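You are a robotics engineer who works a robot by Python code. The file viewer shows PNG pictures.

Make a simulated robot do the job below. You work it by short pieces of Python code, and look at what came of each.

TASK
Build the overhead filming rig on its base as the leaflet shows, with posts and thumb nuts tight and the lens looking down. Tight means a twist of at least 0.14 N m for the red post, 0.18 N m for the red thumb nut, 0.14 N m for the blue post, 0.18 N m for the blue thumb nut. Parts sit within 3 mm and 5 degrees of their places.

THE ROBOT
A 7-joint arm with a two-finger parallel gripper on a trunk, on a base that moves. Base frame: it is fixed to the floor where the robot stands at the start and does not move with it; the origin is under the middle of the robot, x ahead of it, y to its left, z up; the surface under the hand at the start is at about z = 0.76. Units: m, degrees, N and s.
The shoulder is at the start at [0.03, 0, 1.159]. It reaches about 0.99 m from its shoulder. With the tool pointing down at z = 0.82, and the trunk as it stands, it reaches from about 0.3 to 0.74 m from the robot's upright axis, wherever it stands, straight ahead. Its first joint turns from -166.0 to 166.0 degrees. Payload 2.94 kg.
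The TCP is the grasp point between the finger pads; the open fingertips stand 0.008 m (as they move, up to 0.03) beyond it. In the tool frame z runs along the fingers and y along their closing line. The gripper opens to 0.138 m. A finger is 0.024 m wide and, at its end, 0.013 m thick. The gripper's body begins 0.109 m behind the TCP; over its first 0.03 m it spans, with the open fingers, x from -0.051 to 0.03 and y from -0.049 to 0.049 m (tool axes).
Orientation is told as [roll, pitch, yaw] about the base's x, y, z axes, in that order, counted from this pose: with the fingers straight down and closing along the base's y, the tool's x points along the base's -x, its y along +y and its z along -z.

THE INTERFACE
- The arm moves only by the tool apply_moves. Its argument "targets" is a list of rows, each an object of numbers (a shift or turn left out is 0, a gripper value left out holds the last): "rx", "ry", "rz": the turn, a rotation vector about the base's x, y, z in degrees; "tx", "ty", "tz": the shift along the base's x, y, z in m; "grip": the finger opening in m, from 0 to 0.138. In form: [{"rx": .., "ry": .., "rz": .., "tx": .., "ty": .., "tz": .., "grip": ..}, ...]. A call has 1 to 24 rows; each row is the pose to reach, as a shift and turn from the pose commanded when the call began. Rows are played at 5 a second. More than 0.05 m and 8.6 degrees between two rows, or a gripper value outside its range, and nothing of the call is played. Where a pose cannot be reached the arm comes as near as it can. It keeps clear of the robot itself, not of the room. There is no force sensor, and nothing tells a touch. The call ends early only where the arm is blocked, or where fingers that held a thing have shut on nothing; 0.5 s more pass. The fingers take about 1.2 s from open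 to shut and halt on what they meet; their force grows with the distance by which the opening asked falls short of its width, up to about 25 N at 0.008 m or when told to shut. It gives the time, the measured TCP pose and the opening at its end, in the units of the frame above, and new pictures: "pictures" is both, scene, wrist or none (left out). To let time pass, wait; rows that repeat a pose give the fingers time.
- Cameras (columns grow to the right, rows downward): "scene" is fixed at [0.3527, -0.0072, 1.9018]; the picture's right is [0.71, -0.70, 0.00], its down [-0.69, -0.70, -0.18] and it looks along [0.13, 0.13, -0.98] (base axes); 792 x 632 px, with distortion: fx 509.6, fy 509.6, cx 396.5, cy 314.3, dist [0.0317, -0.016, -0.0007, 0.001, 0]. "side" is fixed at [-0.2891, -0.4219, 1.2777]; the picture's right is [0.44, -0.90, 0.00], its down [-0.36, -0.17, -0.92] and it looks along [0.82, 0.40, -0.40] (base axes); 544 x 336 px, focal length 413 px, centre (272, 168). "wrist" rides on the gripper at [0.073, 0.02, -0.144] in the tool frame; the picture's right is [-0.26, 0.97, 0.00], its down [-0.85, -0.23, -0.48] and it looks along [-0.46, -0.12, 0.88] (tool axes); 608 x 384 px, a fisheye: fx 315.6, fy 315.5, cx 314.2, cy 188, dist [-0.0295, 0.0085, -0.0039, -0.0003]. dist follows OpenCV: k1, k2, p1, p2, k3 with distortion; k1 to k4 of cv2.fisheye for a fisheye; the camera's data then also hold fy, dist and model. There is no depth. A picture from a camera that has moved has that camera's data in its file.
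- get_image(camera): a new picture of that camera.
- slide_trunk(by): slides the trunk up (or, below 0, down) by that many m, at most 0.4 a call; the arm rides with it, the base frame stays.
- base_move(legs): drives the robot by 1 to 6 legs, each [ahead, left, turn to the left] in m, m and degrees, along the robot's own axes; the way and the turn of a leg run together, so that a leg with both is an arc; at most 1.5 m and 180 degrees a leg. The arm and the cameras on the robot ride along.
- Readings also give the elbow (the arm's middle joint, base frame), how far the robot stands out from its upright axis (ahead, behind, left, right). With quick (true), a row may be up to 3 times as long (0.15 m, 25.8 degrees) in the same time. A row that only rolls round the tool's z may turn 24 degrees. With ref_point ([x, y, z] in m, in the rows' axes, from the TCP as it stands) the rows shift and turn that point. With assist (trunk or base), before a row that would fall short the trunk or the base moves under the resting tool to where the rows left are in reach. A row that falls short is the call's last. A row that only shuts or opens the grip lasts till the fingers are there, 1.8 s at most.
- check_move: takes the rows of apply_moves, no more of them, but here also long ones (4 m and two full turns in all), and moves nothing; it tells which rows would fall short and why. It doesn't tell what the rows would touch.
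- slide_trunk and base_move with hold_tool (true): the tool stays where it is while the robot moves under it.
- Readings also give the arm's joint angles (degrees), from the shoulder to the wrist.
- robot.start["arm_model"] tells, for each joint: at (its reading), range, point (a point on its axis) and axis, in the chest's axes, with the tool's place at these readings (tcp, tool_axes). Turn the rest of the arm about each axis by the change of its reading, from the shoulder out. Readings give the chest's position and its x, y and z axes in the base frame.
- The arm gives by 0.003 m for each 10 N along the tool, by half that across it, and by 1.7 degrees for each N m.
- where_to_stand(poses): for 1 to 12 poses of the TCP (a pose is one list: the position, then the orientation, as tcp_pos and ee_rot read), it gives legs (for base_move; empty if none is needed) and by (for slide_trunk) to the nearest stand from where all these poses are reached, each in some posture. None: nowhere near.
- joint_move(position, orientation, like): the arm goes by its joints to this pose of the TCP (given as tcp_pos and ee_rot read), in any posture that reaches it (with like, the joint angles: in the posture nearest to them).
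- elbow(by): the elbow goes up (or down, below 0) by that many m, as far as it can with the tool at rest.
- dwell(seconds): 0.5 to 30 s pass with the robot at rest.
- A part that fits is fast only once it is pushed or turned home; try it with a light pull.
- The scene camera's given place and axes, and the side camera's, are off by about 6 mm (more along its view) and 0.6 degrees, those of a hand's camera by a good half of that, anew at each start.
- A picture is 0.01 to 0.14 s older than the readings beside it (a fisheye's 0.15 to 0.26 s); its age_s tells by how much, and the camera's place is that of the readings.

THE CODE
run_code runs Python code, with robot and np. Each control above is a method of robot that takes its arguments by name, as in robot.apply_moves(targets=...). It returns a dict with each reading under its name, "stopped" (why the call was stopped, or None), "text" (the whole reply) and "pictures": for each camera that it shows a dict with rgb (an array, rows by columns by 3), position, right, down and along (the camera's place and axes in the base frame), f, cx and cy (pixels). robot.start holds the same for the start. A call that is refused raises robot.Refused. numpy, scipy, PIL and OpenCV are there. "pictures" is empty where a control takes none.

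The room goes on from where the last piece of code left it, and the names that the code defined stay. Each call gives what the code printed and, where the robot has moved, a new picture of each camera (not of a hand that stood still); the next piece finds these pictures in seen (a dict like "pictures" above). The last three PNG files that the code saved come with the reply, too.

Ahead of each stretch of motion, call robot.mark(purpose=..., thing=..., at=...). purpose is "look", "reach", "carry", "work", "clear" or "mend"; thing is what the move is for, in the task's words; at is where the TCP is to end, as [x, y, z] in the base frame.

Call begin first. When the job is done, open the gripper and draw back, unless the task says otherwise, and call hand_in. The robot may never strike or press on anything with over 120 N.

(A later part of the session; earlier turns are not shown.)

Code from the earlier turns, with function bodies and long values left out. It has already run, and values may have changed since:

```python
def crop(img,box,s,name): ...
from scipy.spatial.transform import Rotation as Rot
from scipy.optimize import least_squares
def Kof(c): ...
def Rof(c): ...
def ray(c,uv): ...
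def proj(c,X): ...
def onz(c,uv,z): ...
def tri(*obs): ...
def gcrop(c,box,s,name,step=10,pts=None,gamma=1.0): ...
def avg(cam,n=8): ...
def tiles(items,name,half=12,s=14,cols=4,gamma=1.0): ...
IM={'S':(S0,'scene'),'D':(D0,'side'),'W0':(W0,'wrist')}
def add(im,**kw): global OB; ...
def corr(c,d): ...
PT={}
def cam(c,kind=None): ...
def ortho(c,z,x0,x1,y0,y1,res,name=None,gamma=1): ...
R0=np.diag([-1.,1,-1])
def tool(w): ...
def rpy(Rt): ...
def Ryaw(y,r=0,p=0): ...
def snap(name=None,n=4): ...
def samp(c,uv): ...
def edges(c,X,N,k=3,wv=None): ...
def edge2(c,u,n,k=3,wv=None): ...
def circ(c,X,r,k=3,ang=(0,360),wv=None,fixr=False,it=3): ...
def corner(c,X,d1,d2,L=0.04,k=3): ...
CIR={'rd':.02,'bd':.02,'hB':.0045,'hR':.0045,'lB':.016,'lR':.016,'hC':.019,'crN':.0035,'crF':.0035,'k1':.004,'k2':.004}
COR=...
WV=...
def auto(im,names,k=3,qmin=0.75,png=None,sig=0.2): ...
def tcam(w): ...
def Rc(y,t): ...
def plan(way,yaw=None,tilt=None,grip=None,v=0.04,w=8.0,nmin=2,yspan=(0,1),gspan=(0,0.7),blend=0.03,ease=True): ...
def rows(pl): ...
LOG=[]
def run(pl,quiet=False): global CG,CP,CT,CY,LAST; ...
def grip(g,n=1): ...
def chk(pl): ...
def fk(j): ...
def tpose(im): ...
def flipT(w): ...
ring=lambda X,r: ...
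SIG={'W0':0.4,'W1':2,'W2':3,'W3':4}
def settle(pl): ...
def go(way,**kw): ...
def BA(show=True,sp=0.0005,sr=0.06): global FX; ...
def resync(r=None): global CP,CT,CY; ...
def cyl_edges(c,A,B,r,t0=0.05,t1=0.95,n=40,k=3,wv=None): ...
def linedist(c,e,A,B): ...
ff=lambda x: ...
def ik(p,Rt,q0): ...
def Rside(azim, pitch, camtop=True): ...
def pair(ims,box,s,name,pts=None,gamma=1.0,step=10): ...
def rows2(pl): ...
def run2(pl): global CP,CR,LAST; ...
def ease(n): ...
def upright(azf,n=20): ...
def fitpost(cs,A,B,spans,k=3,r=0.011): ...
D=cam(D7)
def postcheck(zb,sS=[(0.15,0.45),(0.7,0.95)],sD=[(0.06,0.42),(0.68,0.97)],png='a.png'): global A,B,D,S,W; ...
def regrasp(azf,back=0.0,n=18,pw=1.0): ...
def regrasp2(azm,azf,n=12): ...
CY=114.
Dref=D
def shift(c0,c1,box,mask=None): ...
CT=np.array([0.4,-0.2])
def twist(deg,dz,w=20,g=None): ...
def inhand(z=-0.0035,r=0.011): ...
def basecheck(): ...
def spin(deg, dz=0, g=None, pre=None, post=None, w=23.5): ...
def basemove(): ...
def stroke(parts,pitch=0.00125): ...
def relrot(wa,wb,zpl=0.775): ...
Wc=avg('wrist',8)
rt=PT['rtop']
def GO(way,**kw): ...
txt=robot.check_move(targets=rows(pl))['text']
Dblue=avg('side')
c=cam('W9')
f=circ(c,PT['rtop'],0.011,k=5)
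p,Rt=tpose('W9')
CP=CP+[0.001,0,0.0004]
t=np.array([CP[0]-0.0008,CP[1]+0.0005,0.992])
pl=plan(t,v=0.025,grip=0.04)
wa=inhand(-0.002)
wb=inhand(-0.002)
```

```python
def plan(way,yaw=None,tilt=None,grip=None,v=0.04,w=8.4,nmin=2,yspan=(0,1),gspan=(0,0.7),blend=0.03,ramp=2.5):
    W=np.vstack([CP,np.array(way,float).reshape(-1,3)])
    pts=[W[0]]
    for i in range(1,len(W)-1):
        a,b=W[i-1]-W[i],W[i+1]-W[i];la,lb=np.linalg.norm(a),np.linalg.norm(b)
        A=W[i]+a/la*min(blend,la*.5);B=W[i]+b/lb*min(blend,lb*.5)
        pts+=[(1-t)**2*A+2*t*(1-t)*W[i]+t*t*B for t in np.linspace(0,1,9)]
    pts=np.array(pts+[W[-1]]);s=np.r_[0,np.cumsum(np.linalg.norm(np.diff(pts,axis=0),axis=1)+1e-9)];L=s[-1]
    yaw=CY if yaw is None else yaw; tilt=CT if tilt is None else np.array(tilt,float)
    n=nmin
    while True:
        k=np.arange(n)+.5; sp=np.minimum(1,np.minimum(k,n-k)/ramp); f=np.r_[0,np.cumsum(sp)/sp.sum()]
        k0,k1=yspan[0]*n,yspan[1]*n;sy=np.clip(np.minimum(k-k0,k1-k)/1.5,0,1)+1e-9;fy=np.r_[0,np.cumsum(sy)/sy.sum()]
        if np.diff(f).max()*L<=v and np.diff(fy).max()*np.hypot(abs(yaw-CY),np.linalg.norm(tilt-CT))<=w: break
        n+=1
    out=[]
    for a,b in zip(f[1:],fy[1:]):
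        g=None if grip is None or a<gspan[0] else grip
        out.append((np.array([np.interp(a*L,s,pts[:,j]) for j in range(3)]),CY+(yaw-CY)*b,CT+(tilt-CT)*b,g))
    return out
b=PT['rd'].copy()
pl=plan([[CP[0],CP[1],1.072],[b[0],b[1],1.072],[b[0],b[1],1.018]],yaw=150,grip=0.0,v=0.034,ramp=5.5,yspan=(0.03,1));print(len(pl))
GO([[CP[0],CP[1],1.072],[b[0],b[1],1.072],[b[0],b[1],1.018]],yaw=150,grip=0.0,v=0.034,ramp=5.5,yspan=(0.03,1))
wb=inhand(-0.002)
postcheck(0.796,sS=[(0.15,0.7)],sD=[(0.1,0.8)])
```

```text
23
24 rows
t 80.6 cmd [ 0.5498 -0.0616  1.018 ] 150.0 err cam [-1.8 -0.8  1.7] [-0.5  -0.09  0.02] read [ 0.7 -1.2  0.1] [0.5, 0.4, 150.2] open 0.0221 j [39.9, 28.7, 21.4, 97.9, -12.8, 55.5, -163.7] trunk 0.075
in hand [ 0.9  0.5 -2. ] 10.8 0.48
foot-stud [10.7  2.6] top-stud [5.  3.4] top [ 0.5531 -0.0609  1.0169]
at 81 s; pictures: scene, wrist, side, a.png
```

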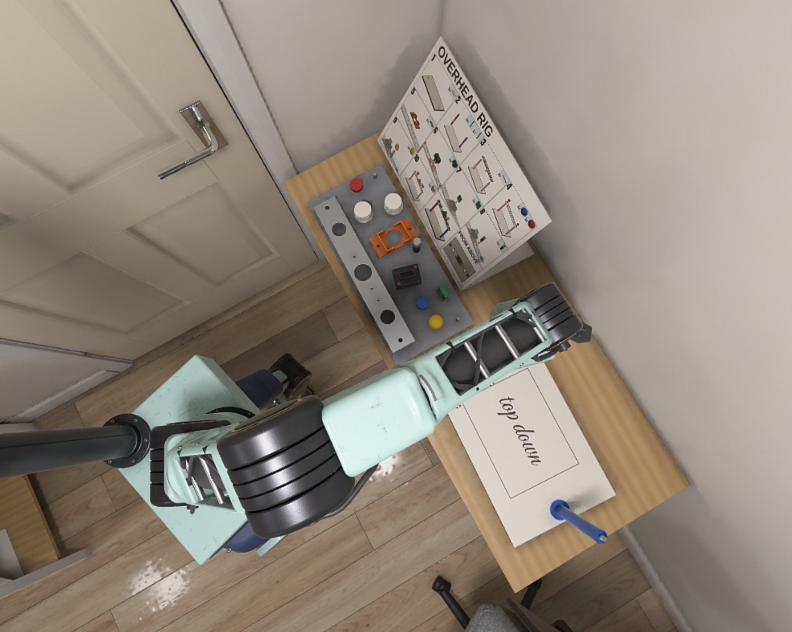

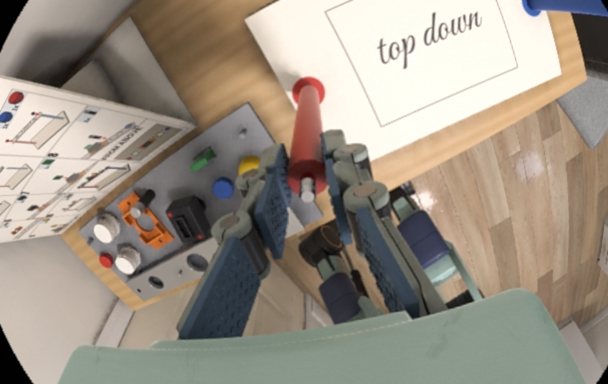

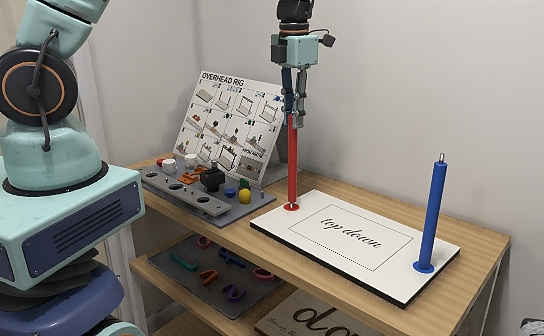

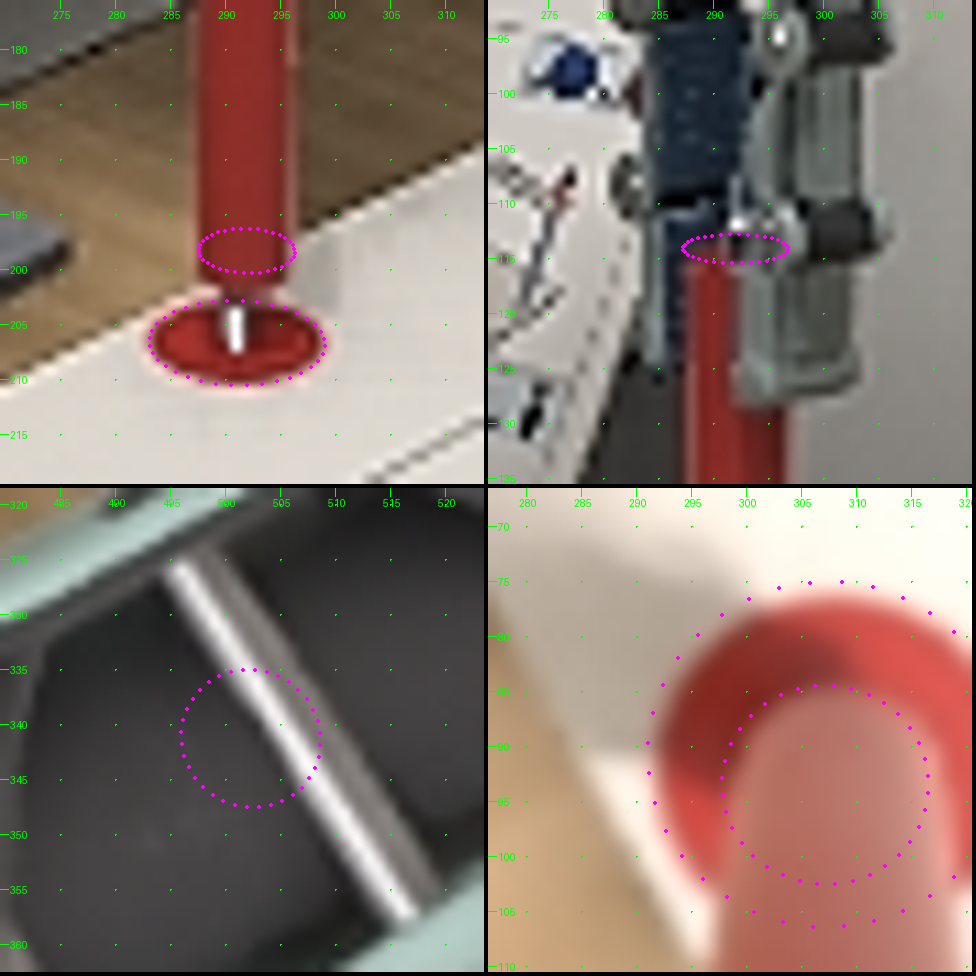

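```python
def locate(w,names,k=3,qmin=0.7,sp=0.0015,sr=0.15,extra=[],png=None):
    c=cam(w);obs=list(extra);T=[]
    for n in names:
        Y=(PT[n]-c['position'])@Rof(c).T;u=proj(c,PT[n])
        if Y[2]<=0.02 or not(5<u[0]<603 and 5<u[1]<379): continue
        f=circ(c,PT[n],CIR[n],k,wv=WV.get(n)) if n in CIR else corner(c,PT[n],PT[COR[n][0]]-PT[n],PT[COR[n][1]]-PT[n],k=k)
        if f and f['q']>=qmin and (n not in CIR or abs(f['r']-CIR[n])<0.001): obs.append((n,f['uv']));T.append((c,f['uv'],f['e']))
    X=np.array([PT[o[0]] for o in obs]);U=np.array([o[1] for o in obs])
    s=least_squares(lambda x:np.r_[(proj(corr(c,x),X)-U).ravel()/0.25,x[:3]/sp,x[3:]/np.radians(sr)],np.zeros(6),loss='soft_l1',f_scale=2,x_scale=1e-3)
    c2=corr(c,s.x);p,Rt=tool(corr(w,s.x))
    print('locate',[o[0] for o in obs],'rms %.2f'%np.std(proj(c2,X)-U),'tool',p,'err',((p-CP)*1000).round(1),np.degrees(Rot.from_matrix(Rt@Rc(CY,CT).T).as_rotvec()).round(2))
    if png: tiles(T,png,half=20,s=6,cols=6)
    return c2,p,Rt
c,p,Rt=locate(wb,['cFL','cNR','L1','L2','rn','bn','lR','hR','k1','k2','crN','rd'],qmin=0.55)
def foot(w,zt,wv,png):
    H=flipT(w);f=circ(H,[0,0,zt-0.22],0.0105,k=3,ang=(85,245),fixr=True)
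    gcrop(w,(285,70,335,125),12,png,pts=f['e'],step=5);return f['X']
fb=foot(Wc,-0.003,None,'a.png');p8,R8=tpose('W8');print('blue ref: foot',fb,'stud in hand',R0@R8.T@(PT['bd']-p8))
fr=foot(wb,-0.002,None,'b.png');X=p+Rt@R0@fr;print('red foot',fr,X,(X-b)*1000)
A,B,dr,Es=fitpost([c,D],[b[0],b[1],0.796],[b[0],b[1],1.016],[[(0.02,0.8)],[(0.05,0.8)]],k=2);print((A-b)*1000,(B-b)*1000,dr)
print(circ(cam('D'),b,0.02,k=1.5)['X']-b)
```

```text
locate ['cFL', 'cNR', 'L1', 'L2', 'rn', 'bn', 'lR', 'hR', 'k1', 'k2', 'crN', 'rd'] rms 0.14 tool [ 0.5497 -0.0626  1.0192] err [-0.  -1.   1.2] [-0.54 -0.1  -0.6 ]
blue ref: foot [ 0.0022 -0.0018 -0.223 ] stud in hand [ 0.0023 -0.0014 -0.2234]
red foot [-0.     -0.0014 -0.222 ] [ 0.5509 -0.0635  0.7972] [ 1.0983 -1.876  19.1434]
[ 1.2836 -1.8419 17.9192] [ -2.3188   0.461  237.9192] [-0.0001 -0.0002]
[0.0001 0.0002 0.    ]
at 81 s; pictures: a.png, b.png
```

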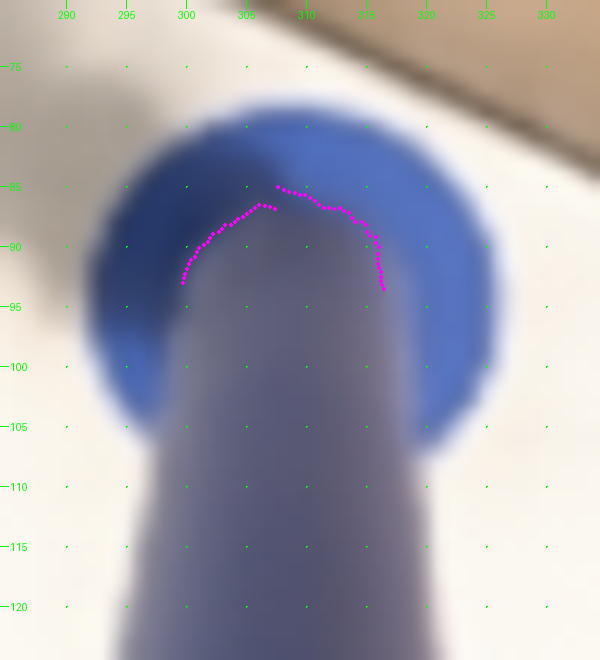

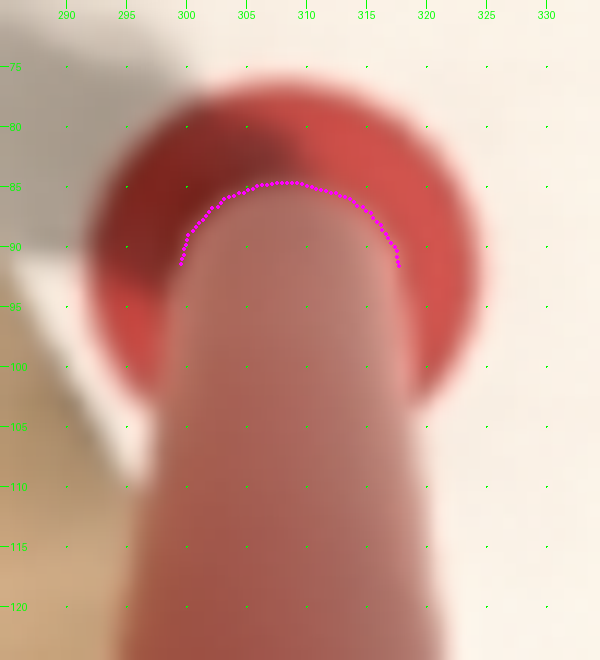

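```python
CT=np.array([-0.38,-0.17]);p0=CP+[-0.0004,0.0004,0];Z=np.zeros(2)
run([(p0+[0,0,d],CY,Z,0.0) for d in(-0.001,-0.003,-0.006,-0.009,-0.012,-0.0138,-0.014)])
wc=inhand(-0.002)
c,p,Rt=locate(wc,['cFL','cNR','L1','L2','rn','bn','lR','hR','k1','k2','crN','rd'],qmin=0.55)
fr=foot(wc,-0.002,None,'b.png');X=p+Rt@R0@fr;print('red foot',fr,X,(X-b)*1000)
Dr0=avg('side')
pair([D,Dr0],(275,190,305,220),16,'a.png',step=5)
```

```text
t 82.5 cmd [ 0.5494 -0.0612  1.004 ] 150.0 err cam [ 0.3 -0.8  9. ] [ 0.15 -0.49  0.08] read [1.  0.9 8.1] [-0.3, 0.3, 150.1] open 0.0221 j [40.2, 29.4, 21.6, 97.9, -12.5, 54.7, -164.1] trunk 0.075
in hand [ 0.3 -0.  -2. ] 10.2 0.43
locate ['cFL', 'cNR', 'L1', 'L2', 'rn', 'bn', 'lR', 'hR', 'k1', 'k2', 'crN', 'rd'] rms 0.11 tool [ 0.5492 -0.0618  1.0126] err [-0.2 -0.6  8.6] [ 0.09 -0.51  0.13]
red foot [ 0.0021 -0.0011 -0.222 ] [ 0.5499 -0.0595  0.7906] [ 0.1542  2.0943 12.5068]
at 82 s; pictures: scene, wrist, side, b.png, a.png
```

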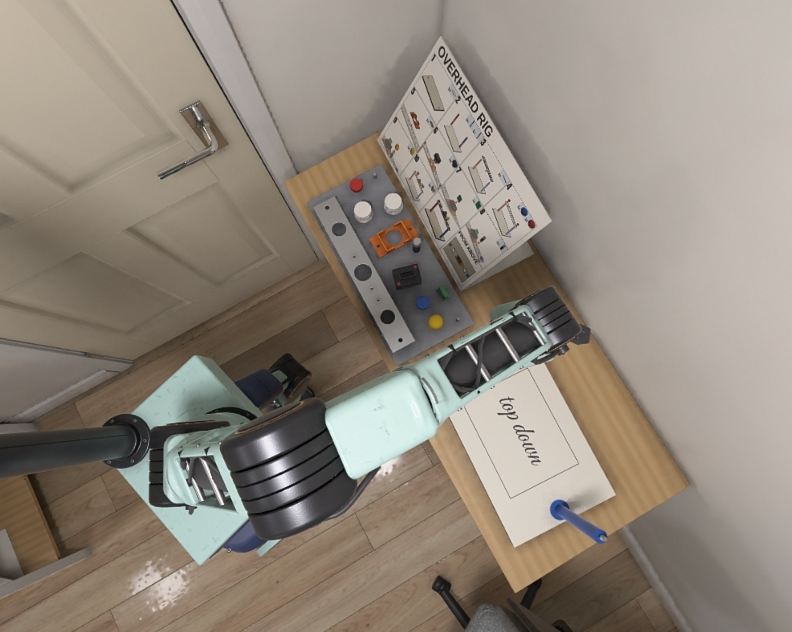

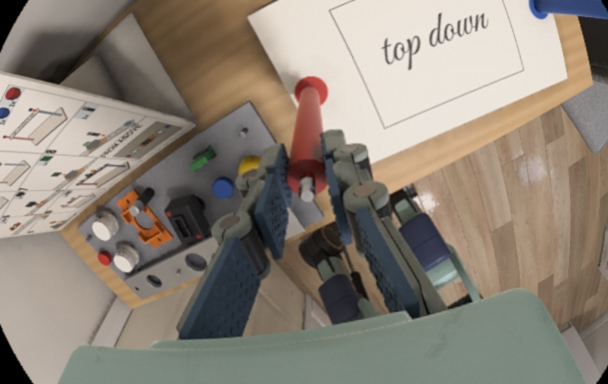

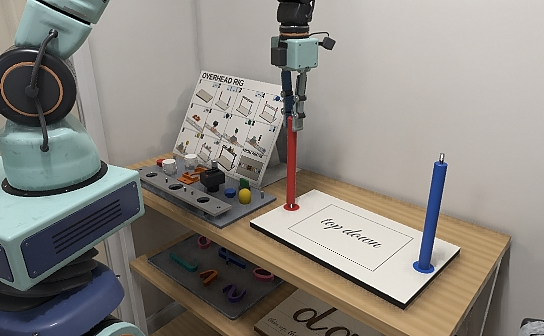

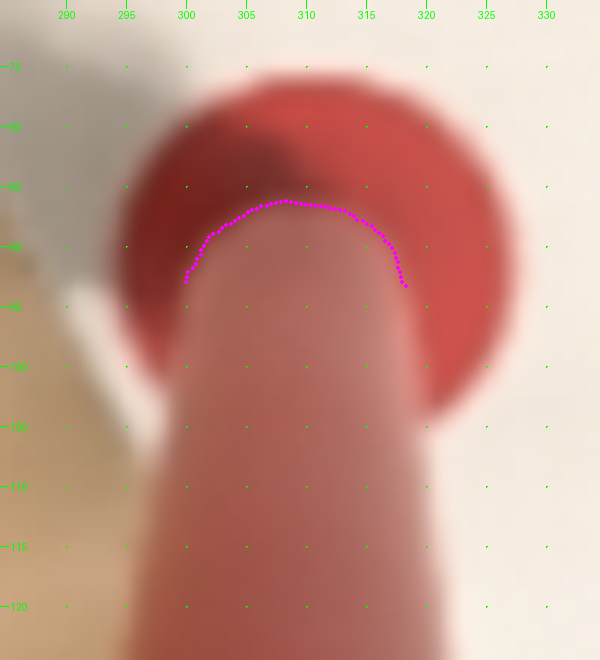

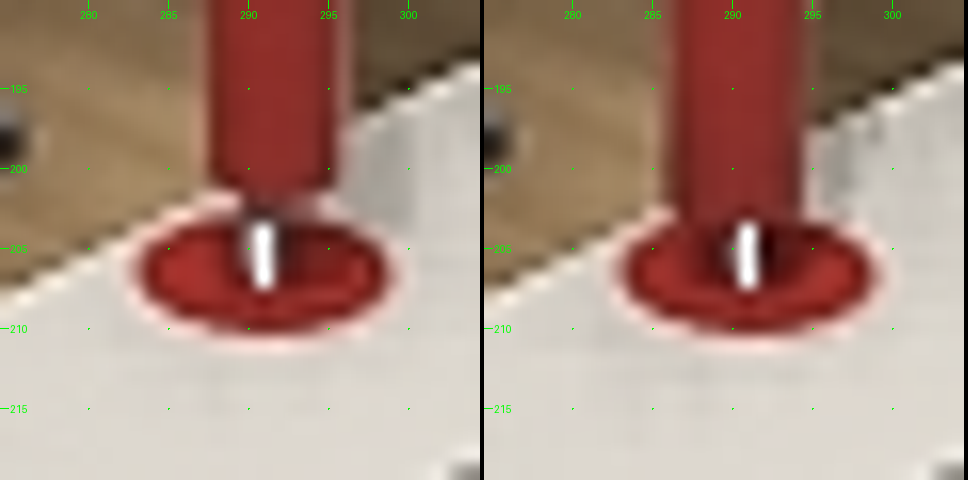

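```python
robot.mark(purpose='mend',thing='red post',at=[b[0],b[1],1.014])
p0=CP.copy()
run([(p0+[0,y,d],CY,Z,0.0) for y,d in((0,0.004),(0,0.009),(-0.001,0.0102),(-0.0016,0.0102),(-0.0017,0.01))])
LM=['cFL','cNR','cNL','cFR','L1','L2','rn','bn','lR','hR','k1','k2','crN','rd']
def redcheck():
    wc=inhand(-0.002);c,p,Rt=locate(wc,LM,qmin=0.55)
    fr=foot(wc,-0.002,None,'b.png');X=p+Rt@R0@fr;print('red foot',fr,(X-b)*1000)
    D=cam(avg('side'));A=np.array([X[0],X[1],X[2]]);B=p+[0,0,-0.002]
    A2,B2,dr,Es=fitpost([D],[b[0],b[1],X[2]],[b[0],b[1],X[2]+.22],[[(0.05,0.8)]],k=2);n=np.array([0.394,-0.919,0]);print('side lateral foot %.1f top %.1f; wrist says %.1f'%((A2-b)@n*1000,(B2-b)@n*1000,(X-b)@n*1000))
    gcrop(D,(275,190,305,220),16,'a.png',step=5)
redcheck()
```

```text
t 83.5 cmd [ 0.5494 -0.0629  1.014 ] 150.0 err cam [-1.2 -0.1 -0.3] [ 0.21 -0.09 -0.01] read [ 0.4 -0.5 -1. ] [-0.2, 0.0, 150.1] open 0.0221 j [40.4, 29.2, 21.7, 97.8, -12.3, 55.3, -164.3] trunk 0.075
in hand [ 0.7 -0.1 -2. ] 10.2 0.28
locate ['cFL', 'cNR', 'L1', 'L2', 'rn', 'bn', 'lR', 'hR', 'k1', 'k2', 'crN', 'rd'] rms 0.11 tool [ 0.5486 -0.0632  1.0144] err [-0.7 -0.3  0.4] [ 0.22 -0.14  0.1 ]
red foot [ 0.0002 -0.0009 -0.222 ] [-0.2526  0.1369 14.3051]
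Traceback (most recent call last):
  File "code26", line 8, in fitpost
    s=least_squares(ff,np.zeros(4+len(cs)),loss='cauchy',f_scale=0.3,x_scale=1e-3)
  File "code26", line 7, in <lambda>
    ff=lambda x:np.concatenate([(linedist(c,e,A+[x[0],x[1],0],B+[x[2],x[3],0])-r-x[4+i])/px[i] for i,(c,e) in enumerate(zip(cs,Es))]+[x[4:]*500,x[:4]*5])
                                 ~~~~~~~~^^^^^^^^^^^^^^^^^^^^^^^^^^^^^^^^^^^^^
  File "code19", line 18, in linedist
    d=ray(c,e);ax=(B-A)/np.linalg.norm(B-A);n=np.cross(d,ax);n/=np.linalg.norm(n,axis=1)[:,None]
  File "code2", line 13, in ray
    else: n=cv2.undistortPoints(p,K,np.zeros(5))
            ~~~~~~~~~~~~~~~~~~~^^^^^^^^^^^^^^^^^
cv2.error: OpenCV(4.12.0) /io/opencv/modules/calib3d/src/undistort.dispatch.cpp:347: error: (-215:Assertion failed) CV_IS_MAT(_src) && CV_IS_MAT(_dst) && (_src->rows == 1 || _src->cols == 1) && (_dst->rows == 1 || _dst->cols == 1) && _src->cols + _src->rows - 1 == _dst->rows + _dst->cols - 1 && (CV_MAT_TYPE(_src->type) == CV_32FC2 || CV_MAT_TYPE(_src->type) == CV_64FC2) && (CV_MAT_TYPE(_dst->type) == CV_32FC2 || CV_MAT_TYPE(_dst->type) == CV_64FC2) in function 'cvUndistortPointsInternal'
at 84 s; pictures: scene, wrist, side, b.png
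```

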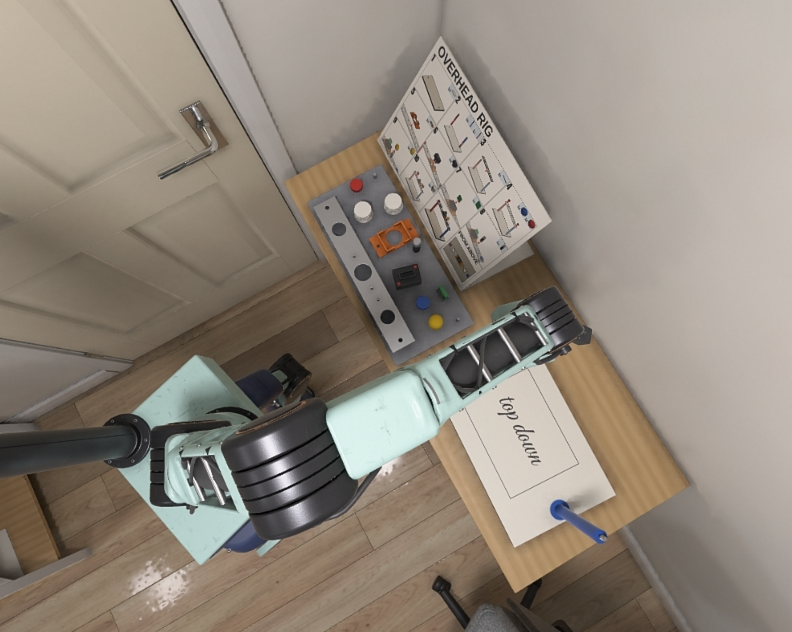

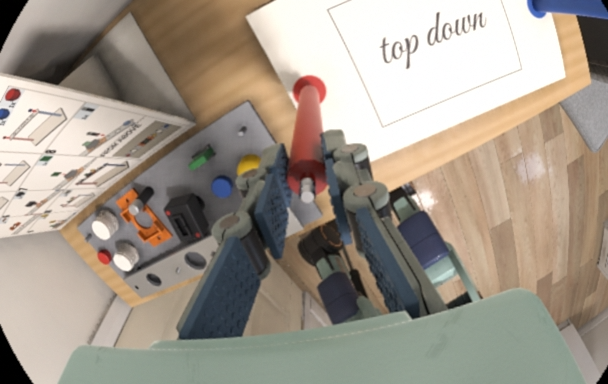

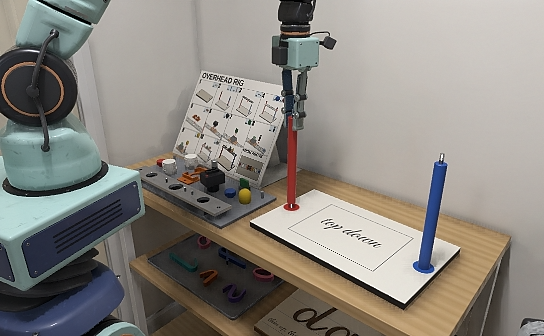

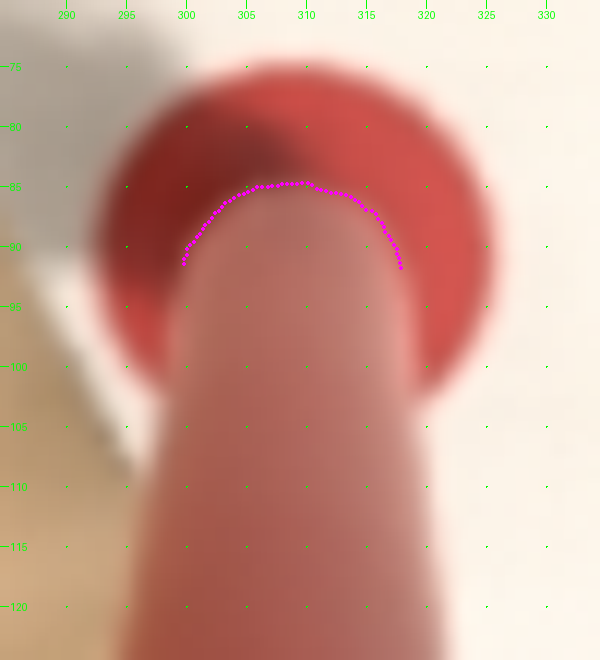

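```python
def sidelat(zb):
    D=cam(avg('side'));A=np.array([b[0],b[1],zb]);B=A+[0,0,.22];n=np.cross(A-D['position'],[0,0,1]);n/=np.linalg.norm(n);out=[]
    for t0,t1 in((0.03,0.2),(0.3,0.5),(0.6,0.8)):
        e=cyl_edges(D,A,B,0.011,t0,t1,n=15,k=2,wv=(-1,.5,.5));d=ray(D,e);L=np.linalg.norm((A-D['position'])[:2]);s=(d@n)/np.linalg.norm(d[:,:2],axis=1)*L
        out.append((np.median(s[s>0])+np.median(s[s<0]))/2*1000)
    print('side lateral',np.round(out,1),'along',n.round(2));gcrop(D,(275,190,305,220),16,'a.png',step=5)
sidelat(0.792)
```

```text
side lateral [-0.9 -0.7 -0.4] along [ 0.39 -0.92  0.  ]
at 84 s; pictures: a.png
```

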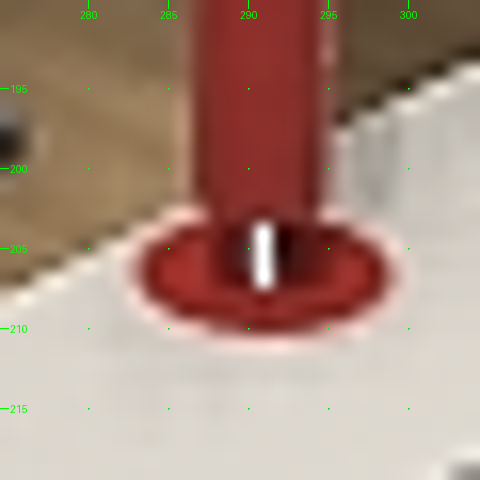

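```python
robot.mark(purpose='carry',thing='red post',at=[b[0],b[1],1.004])
p0=CP+[0.0003,-0.0005,0]
run([(p0+[0,0,d],CY,Z,0.0) for d in(-0.0005,-0.002,-0.004,-0.005)])
ez=0.5*(LOG[-1][2][2]+LOG[-1][4][2]+0.001)-CP[2];print('z err',ez)
if ez<0.0015:
    run([(p0+[0,0,d],CY,Z,0.0) for d in(-0.0075,-0.0095,-0.0102)])
sidelat(0.783)
```

```text
t 84.6 cmd [ 0.5497 -0.0634  1.009 ] 150.0 err cam [0.6 0.2 0.6] [ 0.17 -0.14 -0.03] read [ 0.5 -0.1 -0.2] [-0.2, 0.0, 150.1] open 0.0221 j [40.3, 29.7, 21.5, 98.0, -12.6, 54.7, -164.2] trunk 0.075
z err 0.0007129246403960732
t 85.3 cmd [ 0.5497 -0.0634  1.0038] 150.0 err cam [0.5 1.5 2.3] [ 0.3  -0.21  0.15] read [1.7 1.6 2.2] [-0.3, 0.1, 150.1] open 0.0221 j [40.3, 30.0, 21.5, 98.1, -12.7, 54.1, -164.1] trunk 0.075
side lateral [-0.3 -0.4 -0.2] along [ 0.39 -0.92  0.  ]
at 85 s; pictures: scene, wrist, side, a.png
```

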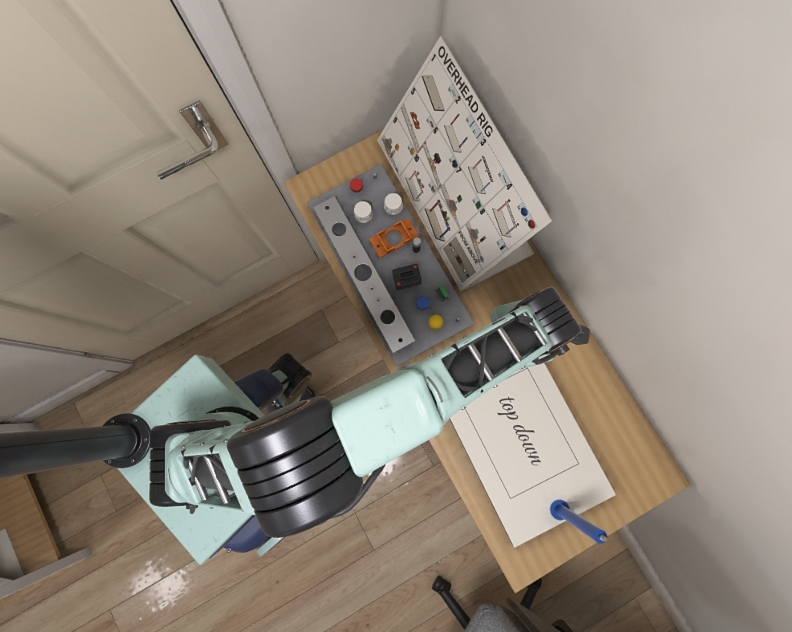

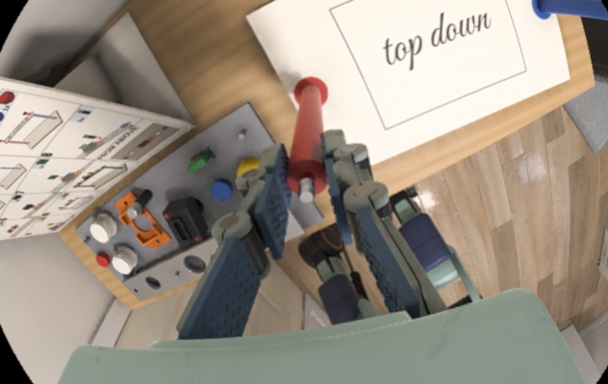

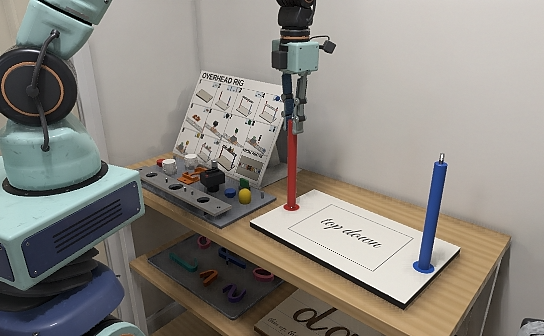

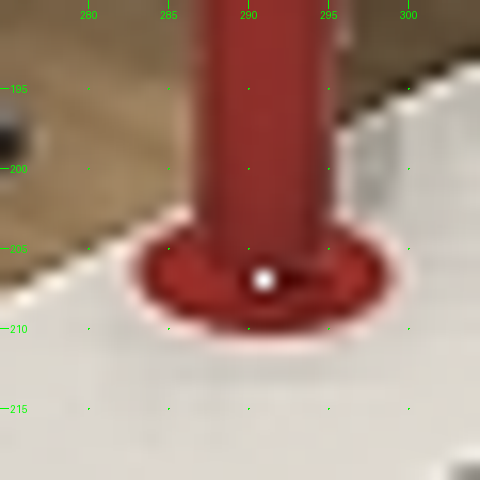

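```python
def spin(deg,dz=0,g=None,pre=None,post=None,w=23.5,dxy=(0,0)):
    n=int(np.ceil(abs(deg)/w))
    while True:
        k=np.arange(n)+.5;sp=np.minimum(1,np.minimum(k,n-k)/1.5);f=np.cumsum(sp)/sp.sum()
        if abs(deg)*sp.max()/sp.sum()<=w:break
        n+=1
    pl=[(CP+np.array([dxy[0],dxy[1],dz])*t,CY+deg*t,CT,g if g is not None else pre) for t in f]
    if pre is not None: pl=[(CP,CY,CT,pre)]+pl
    if post is not None: pl.append((pl[-1][0],pl[-1][1],CT,post))
    txt=robot.check_move(targets=rows(pl))['text']
    assert txt.startswith('every'),txt
    return run(pl)
robot.mark(purpose='work',thing='red post',at=[b[0],b[1],1.001])
spin(-365,-0.0002,dxy=(-0.0002,0.001));print(basemove());w0=inhand(-0.002)
sidelat(0.782)
```

```text
t 89.1 cmd [ 0.5495 -0.0624  1.0036] -215.0 err cam [ 0. -0.  1.] [ 0.39 -0.61 -0.  ] read [ 1.8 -0.3  0.6] [-0.6, 0.2, 145.1] open 0.0221 j [-16.8, 42.1, -58.3, 98.6, 40.7, 62.6, 160.0] trunk 0.075
[0.03 0.12 0.02]
in hand [ 0.9  0.  -2. ] 10.7 0.37
side lateral [-0.1 -0.4 -0.4] along [ 0.39 -0.92  0.  ]
at 89 s; pictures: scene, wrist, side, a.png
```

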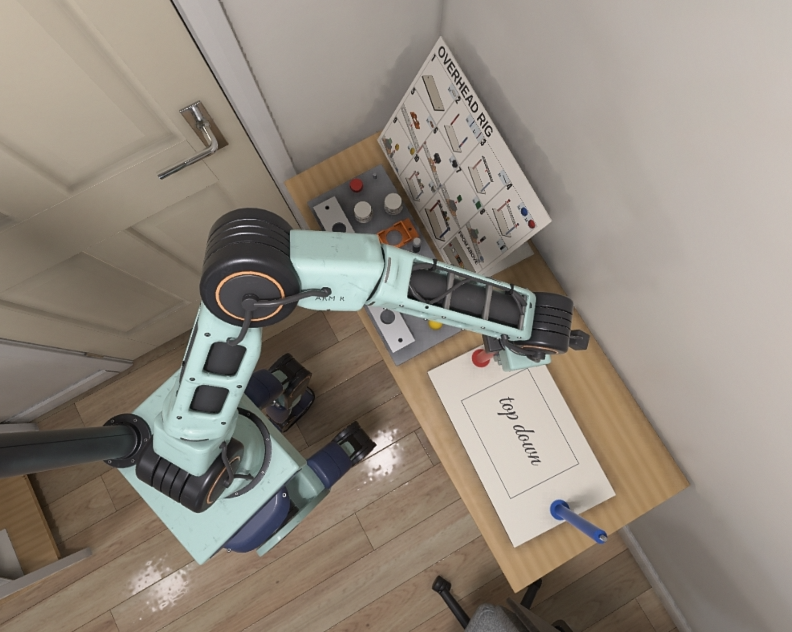

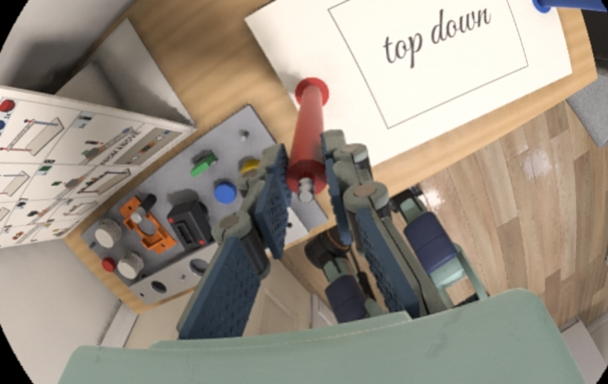

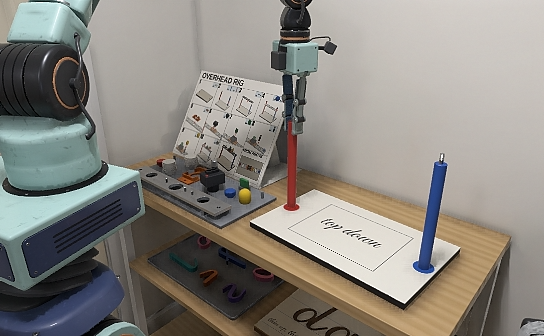

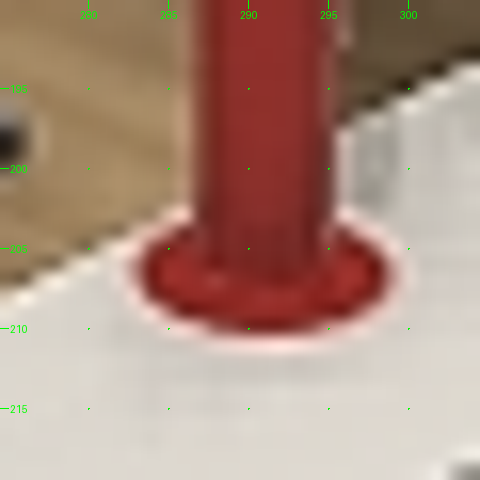

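```python
for i in range(3):
    spin(370,0,pre=0.036,post=0.0)
    spin(-370,-0.0012);print(basemove())
w0=inhand(-0.002);sidelat(0.779)
```

```text
t 94.2 cmd [ 0.5495 -0.0624  1.0036] 155.0 err cam [ 0.2  1.8 -0.4] [ 0.47 -0.23  0.13] read [-0.1  0.7  0.6] [-0.5, 0.0, 155.4] open 0.0216 j [41.2, 30.3, 22.7, 98.5, -13.3, 54.0, -168.7] trunk 0.075
t 98.2 cmd [ 0.5495 -0.0624  1.0024] -215.0 err cam [-0.5  0.8  2.1] [ 0.43 -0.09 -0.29] read [ 1.1  0.2 -0.1] [-0.4, 0.1, 144.8] open 0.0216 j [-16.9, 42.6, -58.4, 98.6, 40.9, 62.7, 160.4] trunk 0.075
[0.01 0.16 0.03]
t 103.3 cmd [ 0.5495 -0.0624  1.0024] 155.0 err cam [-1.2  1.4  0.1] [0.08 0.15 0.14] read [1.3 0.3 0.1] [0.0, 0.0, 155.2] open 0.022 j [40.7, 30.4, 22.3, 98.4, -13.7, 53.9, -168.2] trunk 0.075
t 107.3 cmd [ 0.5495 -0.0624  1.0012] -215.0 err cam [-0.8  0.6  1.1] [ 0.15 -0.25 -0.17] read [ 1.4  1.2 -0.4] [-0.3, 0.2, 144.9] open 0.022 j [-16.9, 42.7, -58.3, 98.7, 41.0, 62.4, 160.2] trunk 0.075
[0.03 0.12 0.19]
t 112.4 cmd [ 0.5495 -0.0624  1.0012] 155.0 err cam [-0.3  1.9  0.4] [ 0.06  0.02 -0.16] read [ 1.5  1.5 -0.6] [0.0, -0.1, 155.0] open 0.0216 j [40.9, 30.6, 22.7, 98.5, -14.0, 53.8, -167.7] trunk 0.075
t 116.4 cmd [ 0.5495 -0.0624  1.    ] -215.0 err cam [0.7 0.9 1.4] [ 0.44 -0.16 -0.04] read [1.7 1.  0.4] [-0.3, -0.1, 145.0] open 0.022 j [-16.6, 42.7, -58.0, 98.5, 40.9, 62.6, 160.1] trunk 0.075
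[0.01 0.19 0.27]
in hand [-0.1  0.1 -2. ] 10.8 0.55
side lateral [-0.1 -0.4 -0.2] along [ 0.39 -0.92  0.  ]
at 116 s; pictures: scene, wrist, side, a.png
```

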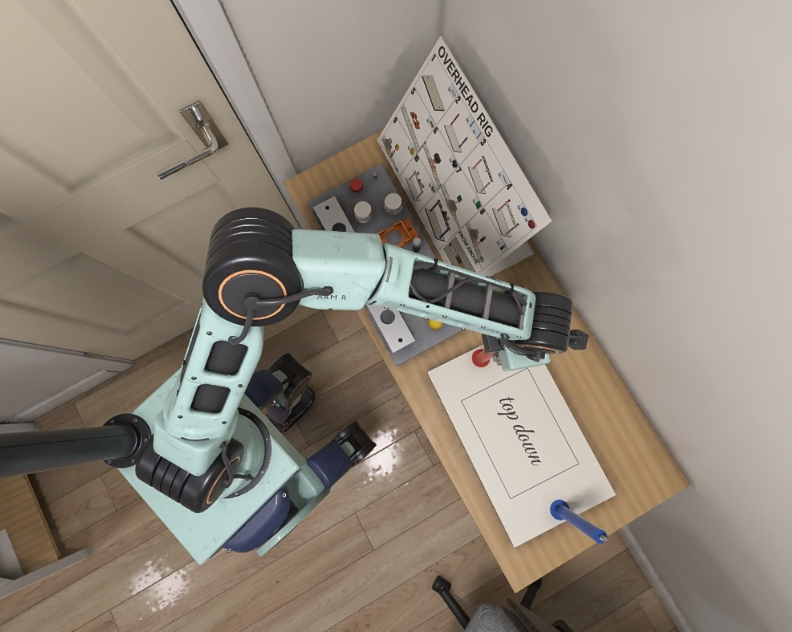

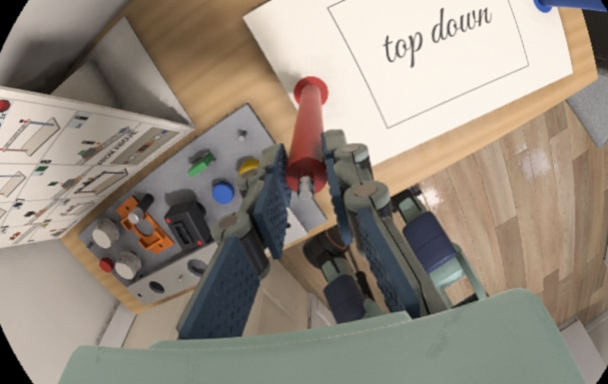

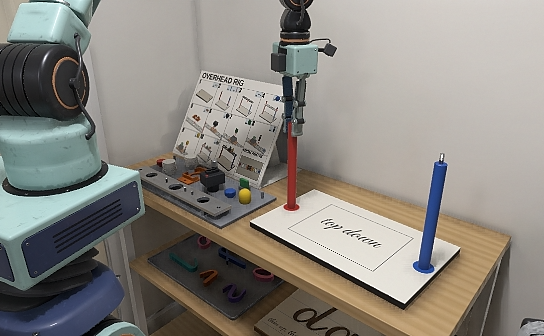

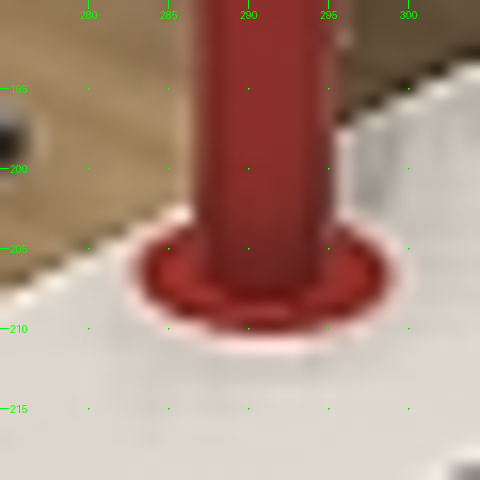

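```python
spin(-12,0,w=4)
```

```text
t 117.6 cmd [ 0.5495 -0.0624  1.    ] -227.0 err cam [-0.2  0.9  0.9] [0.16 0.08 0.5 ] read [1.4 1.2 0.5] [-0.2, -0.1, 133.6] open 0.022 j [-18.5, 44.7, -61.4, 98.5, 43.4, 64.2, 170.0] trunk 0.075
at 118 s; pictures: scene, wrist, side
```

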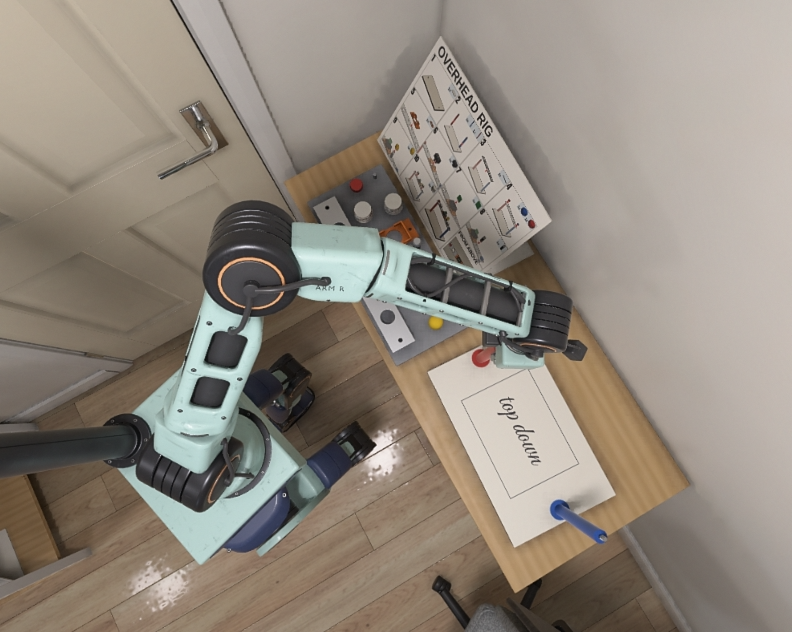

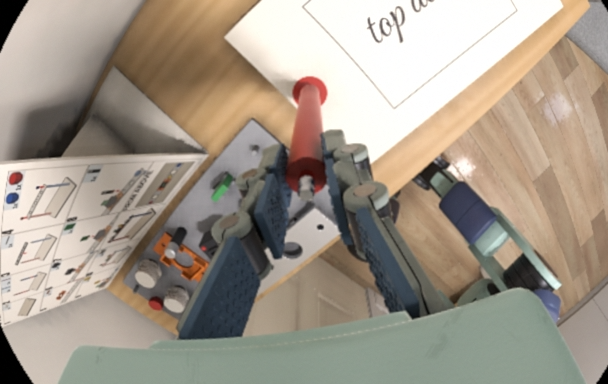

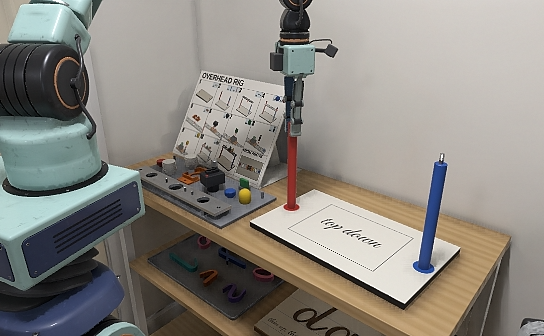

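```python
r=robot.dwell(seconds=0.5);print(r['ee_rot'],r['joint angles'])
Wb=snap(n=8)
grip(0.05);Wc2=avg('wrist',8);print(relrot(Wb,Wc2))
c,p,Rt=locate(Wc2,LM+['hB','lB','bd'],qmin=0.6)
f=circ(c,[b[0],b[1],0.998],0.011);X=f['X'];d=ray(c,f['uv']);s=((b-c['position'])[:2]@d[:2])/(d[:2]@d[:2]);print('red top',c['position']+s*d,f['r'])
c=cam('W8');f=circ(c,[PT['bd'][0],PT['bd'][1],0.998],0.011);d=ray(c,f['uv']);s=((PT['bd']-c['position'])[:2]@d[:2])/(d[:2]@d[:2]);print('blue top',c['position']+s*d,f['r'])
```

```text
[-0.2, -0.2, 133.5] [-18.4, 44.8, -61.4, 98.4, 43.5, 64.3, 170.1]
tool [ 0.5493 -0.0615  1.0009] [ -0.07  -0.21 133.36]
t 118.9 cmd [ 0.5495 -0.0624  1.    ] -227.0 err cam [-2.   0.   0.7] [ 0.27  0.06 -0.21] read [-1.1 -0.4 -0.4] [-0.1, -0.2, 132.8] open 0.0498 j [-18.5, 44.8, -61.5, 98.5, 43.5, 64.3, 170.5] trunk 0.075
(array([-1.18, -1.22,  0.17]), array([-0.059,  0.035, -0.513]), 138)
locate ['cFL', 'L2', 'rn', 'k1', 'rd', 'hB', 'lB'] rms 0.15 tool [ 0.5486 -0.0631  1.0004] err [-0.9 -0.7  0.4] [ 0.19  0.05 -0.07]
red top [ 0.5493 -0.0618  0.9982] 0.010862317437137243
blue top [ 0.4373 -0.3933  0.9987] 0.010801143302289097
at 119 s; pictures: scene, wrist, side
```

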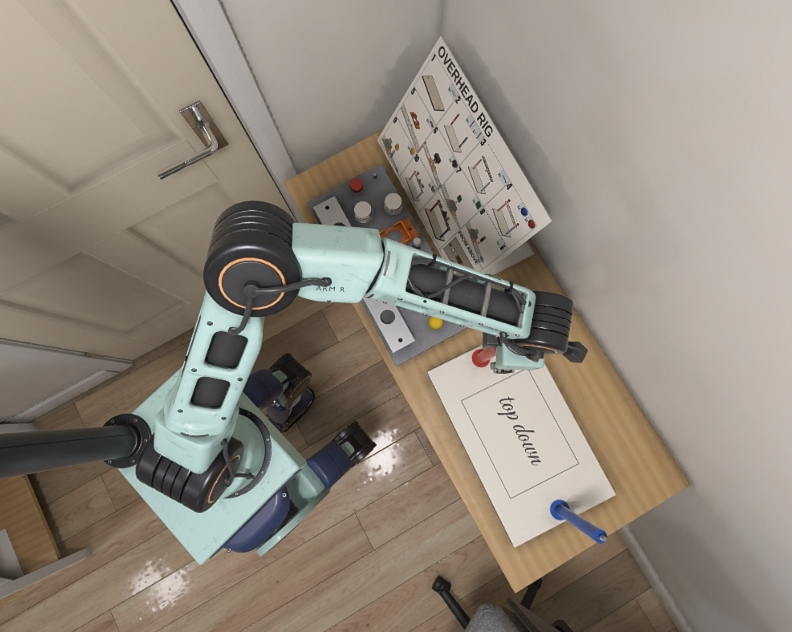

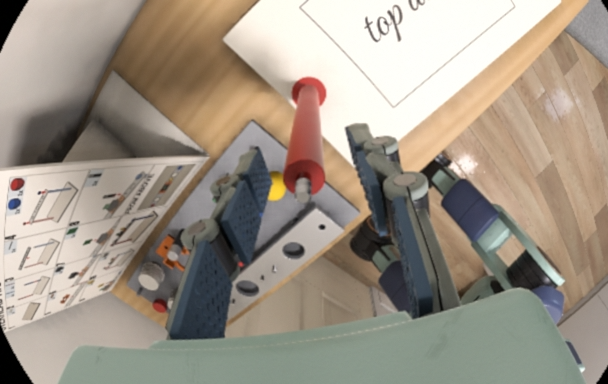

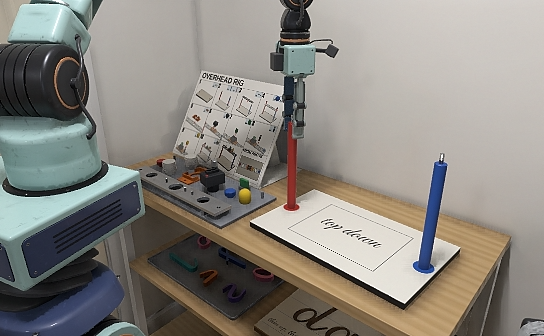

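```python
hc=(PT['hB']+PT['hR']+PT['hC'])/3;v=PT['hR']-PT['hB'];azb=np.degrees(np.arctan2(v[1],v[0]))
v=PT['rd']-PT['bd'];azr=np.degrees(np.arctan2(v[1],v[0]));print(hc,azb,azr,np.linalg.norm(v),np.linalg.norm(PT['hR']-PT['hB']))
robot.mark(purpose='reach',thing='crossbar',at=[hc[0],hc[1],0.806])
CT=np.array([0.15,0.0])
GO([[CP[0],CP[1],1.07],[hc[0]+0.025,0.09,1.06],[hc[0],hc[1],0.92],[hc[0],hc[1],0.806]],yaw=azb-180,tilt=[0,0],grip=0.076,v=0.045,yspan=(0.05,0.8),blend=0.03,ramp=3.5)
W10=snap('W10')
auto('W10',['hC','lB','k1','k2','crN','crF','L1','L2','mic','bn'],png='a.png')
c,p,Rt=locate(W10,['hC','lB','k1','k2','crN','crF','L1','L2','mic','bn'])
print('bar centre in hand',R0@Rt.T@(hc-p))
```

```text
[0.4987 0.2588 0.7904] 74.07725149634528 71.27961106375842 0.3502056539535922 0.3504717398884023
23 rows
t 123.8 cmd [0.4987 0.2588 0.806 ] -105.9 err cam [ 0.3 -1.5  0.7] [-0.08  0.05  0.1 ] read [0.7 0.  0.8] [-0.1, -0.1, -105.8] open 0.0759 j [-32.7, 45.8, -19.7, 116.1, 36.1, 24.2, 90.9] trunk 0.075
tool [0.4991 0.2573 0.8067] [  -0.03   -0.1  -105.83]
W10 hC [0.7 0.2] r0.0201 q0.85 | W10 lB [0.4 0.5] r0.0164 q0.92 | W10 k2 [1.7 1.3] r0.0031 q1.00 | W10 crN [1.4 0.3] r0.0036 q1.00 | W10 mic [1.6 1.1] r0.0092 q0.78 | 
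locate ['hC', 'lB', 'k2', 'crN', 'mic'] rms 0.20 tool [0.4987 0.2574 0.8059] err [-0.1 -1.3 -0.1] [-0.05  0.19  0.19]
bar centre in hand [-0.0013 -0.0003 -0.0155]
at 124 s; pictures: scene, wrist, side, a.png
```

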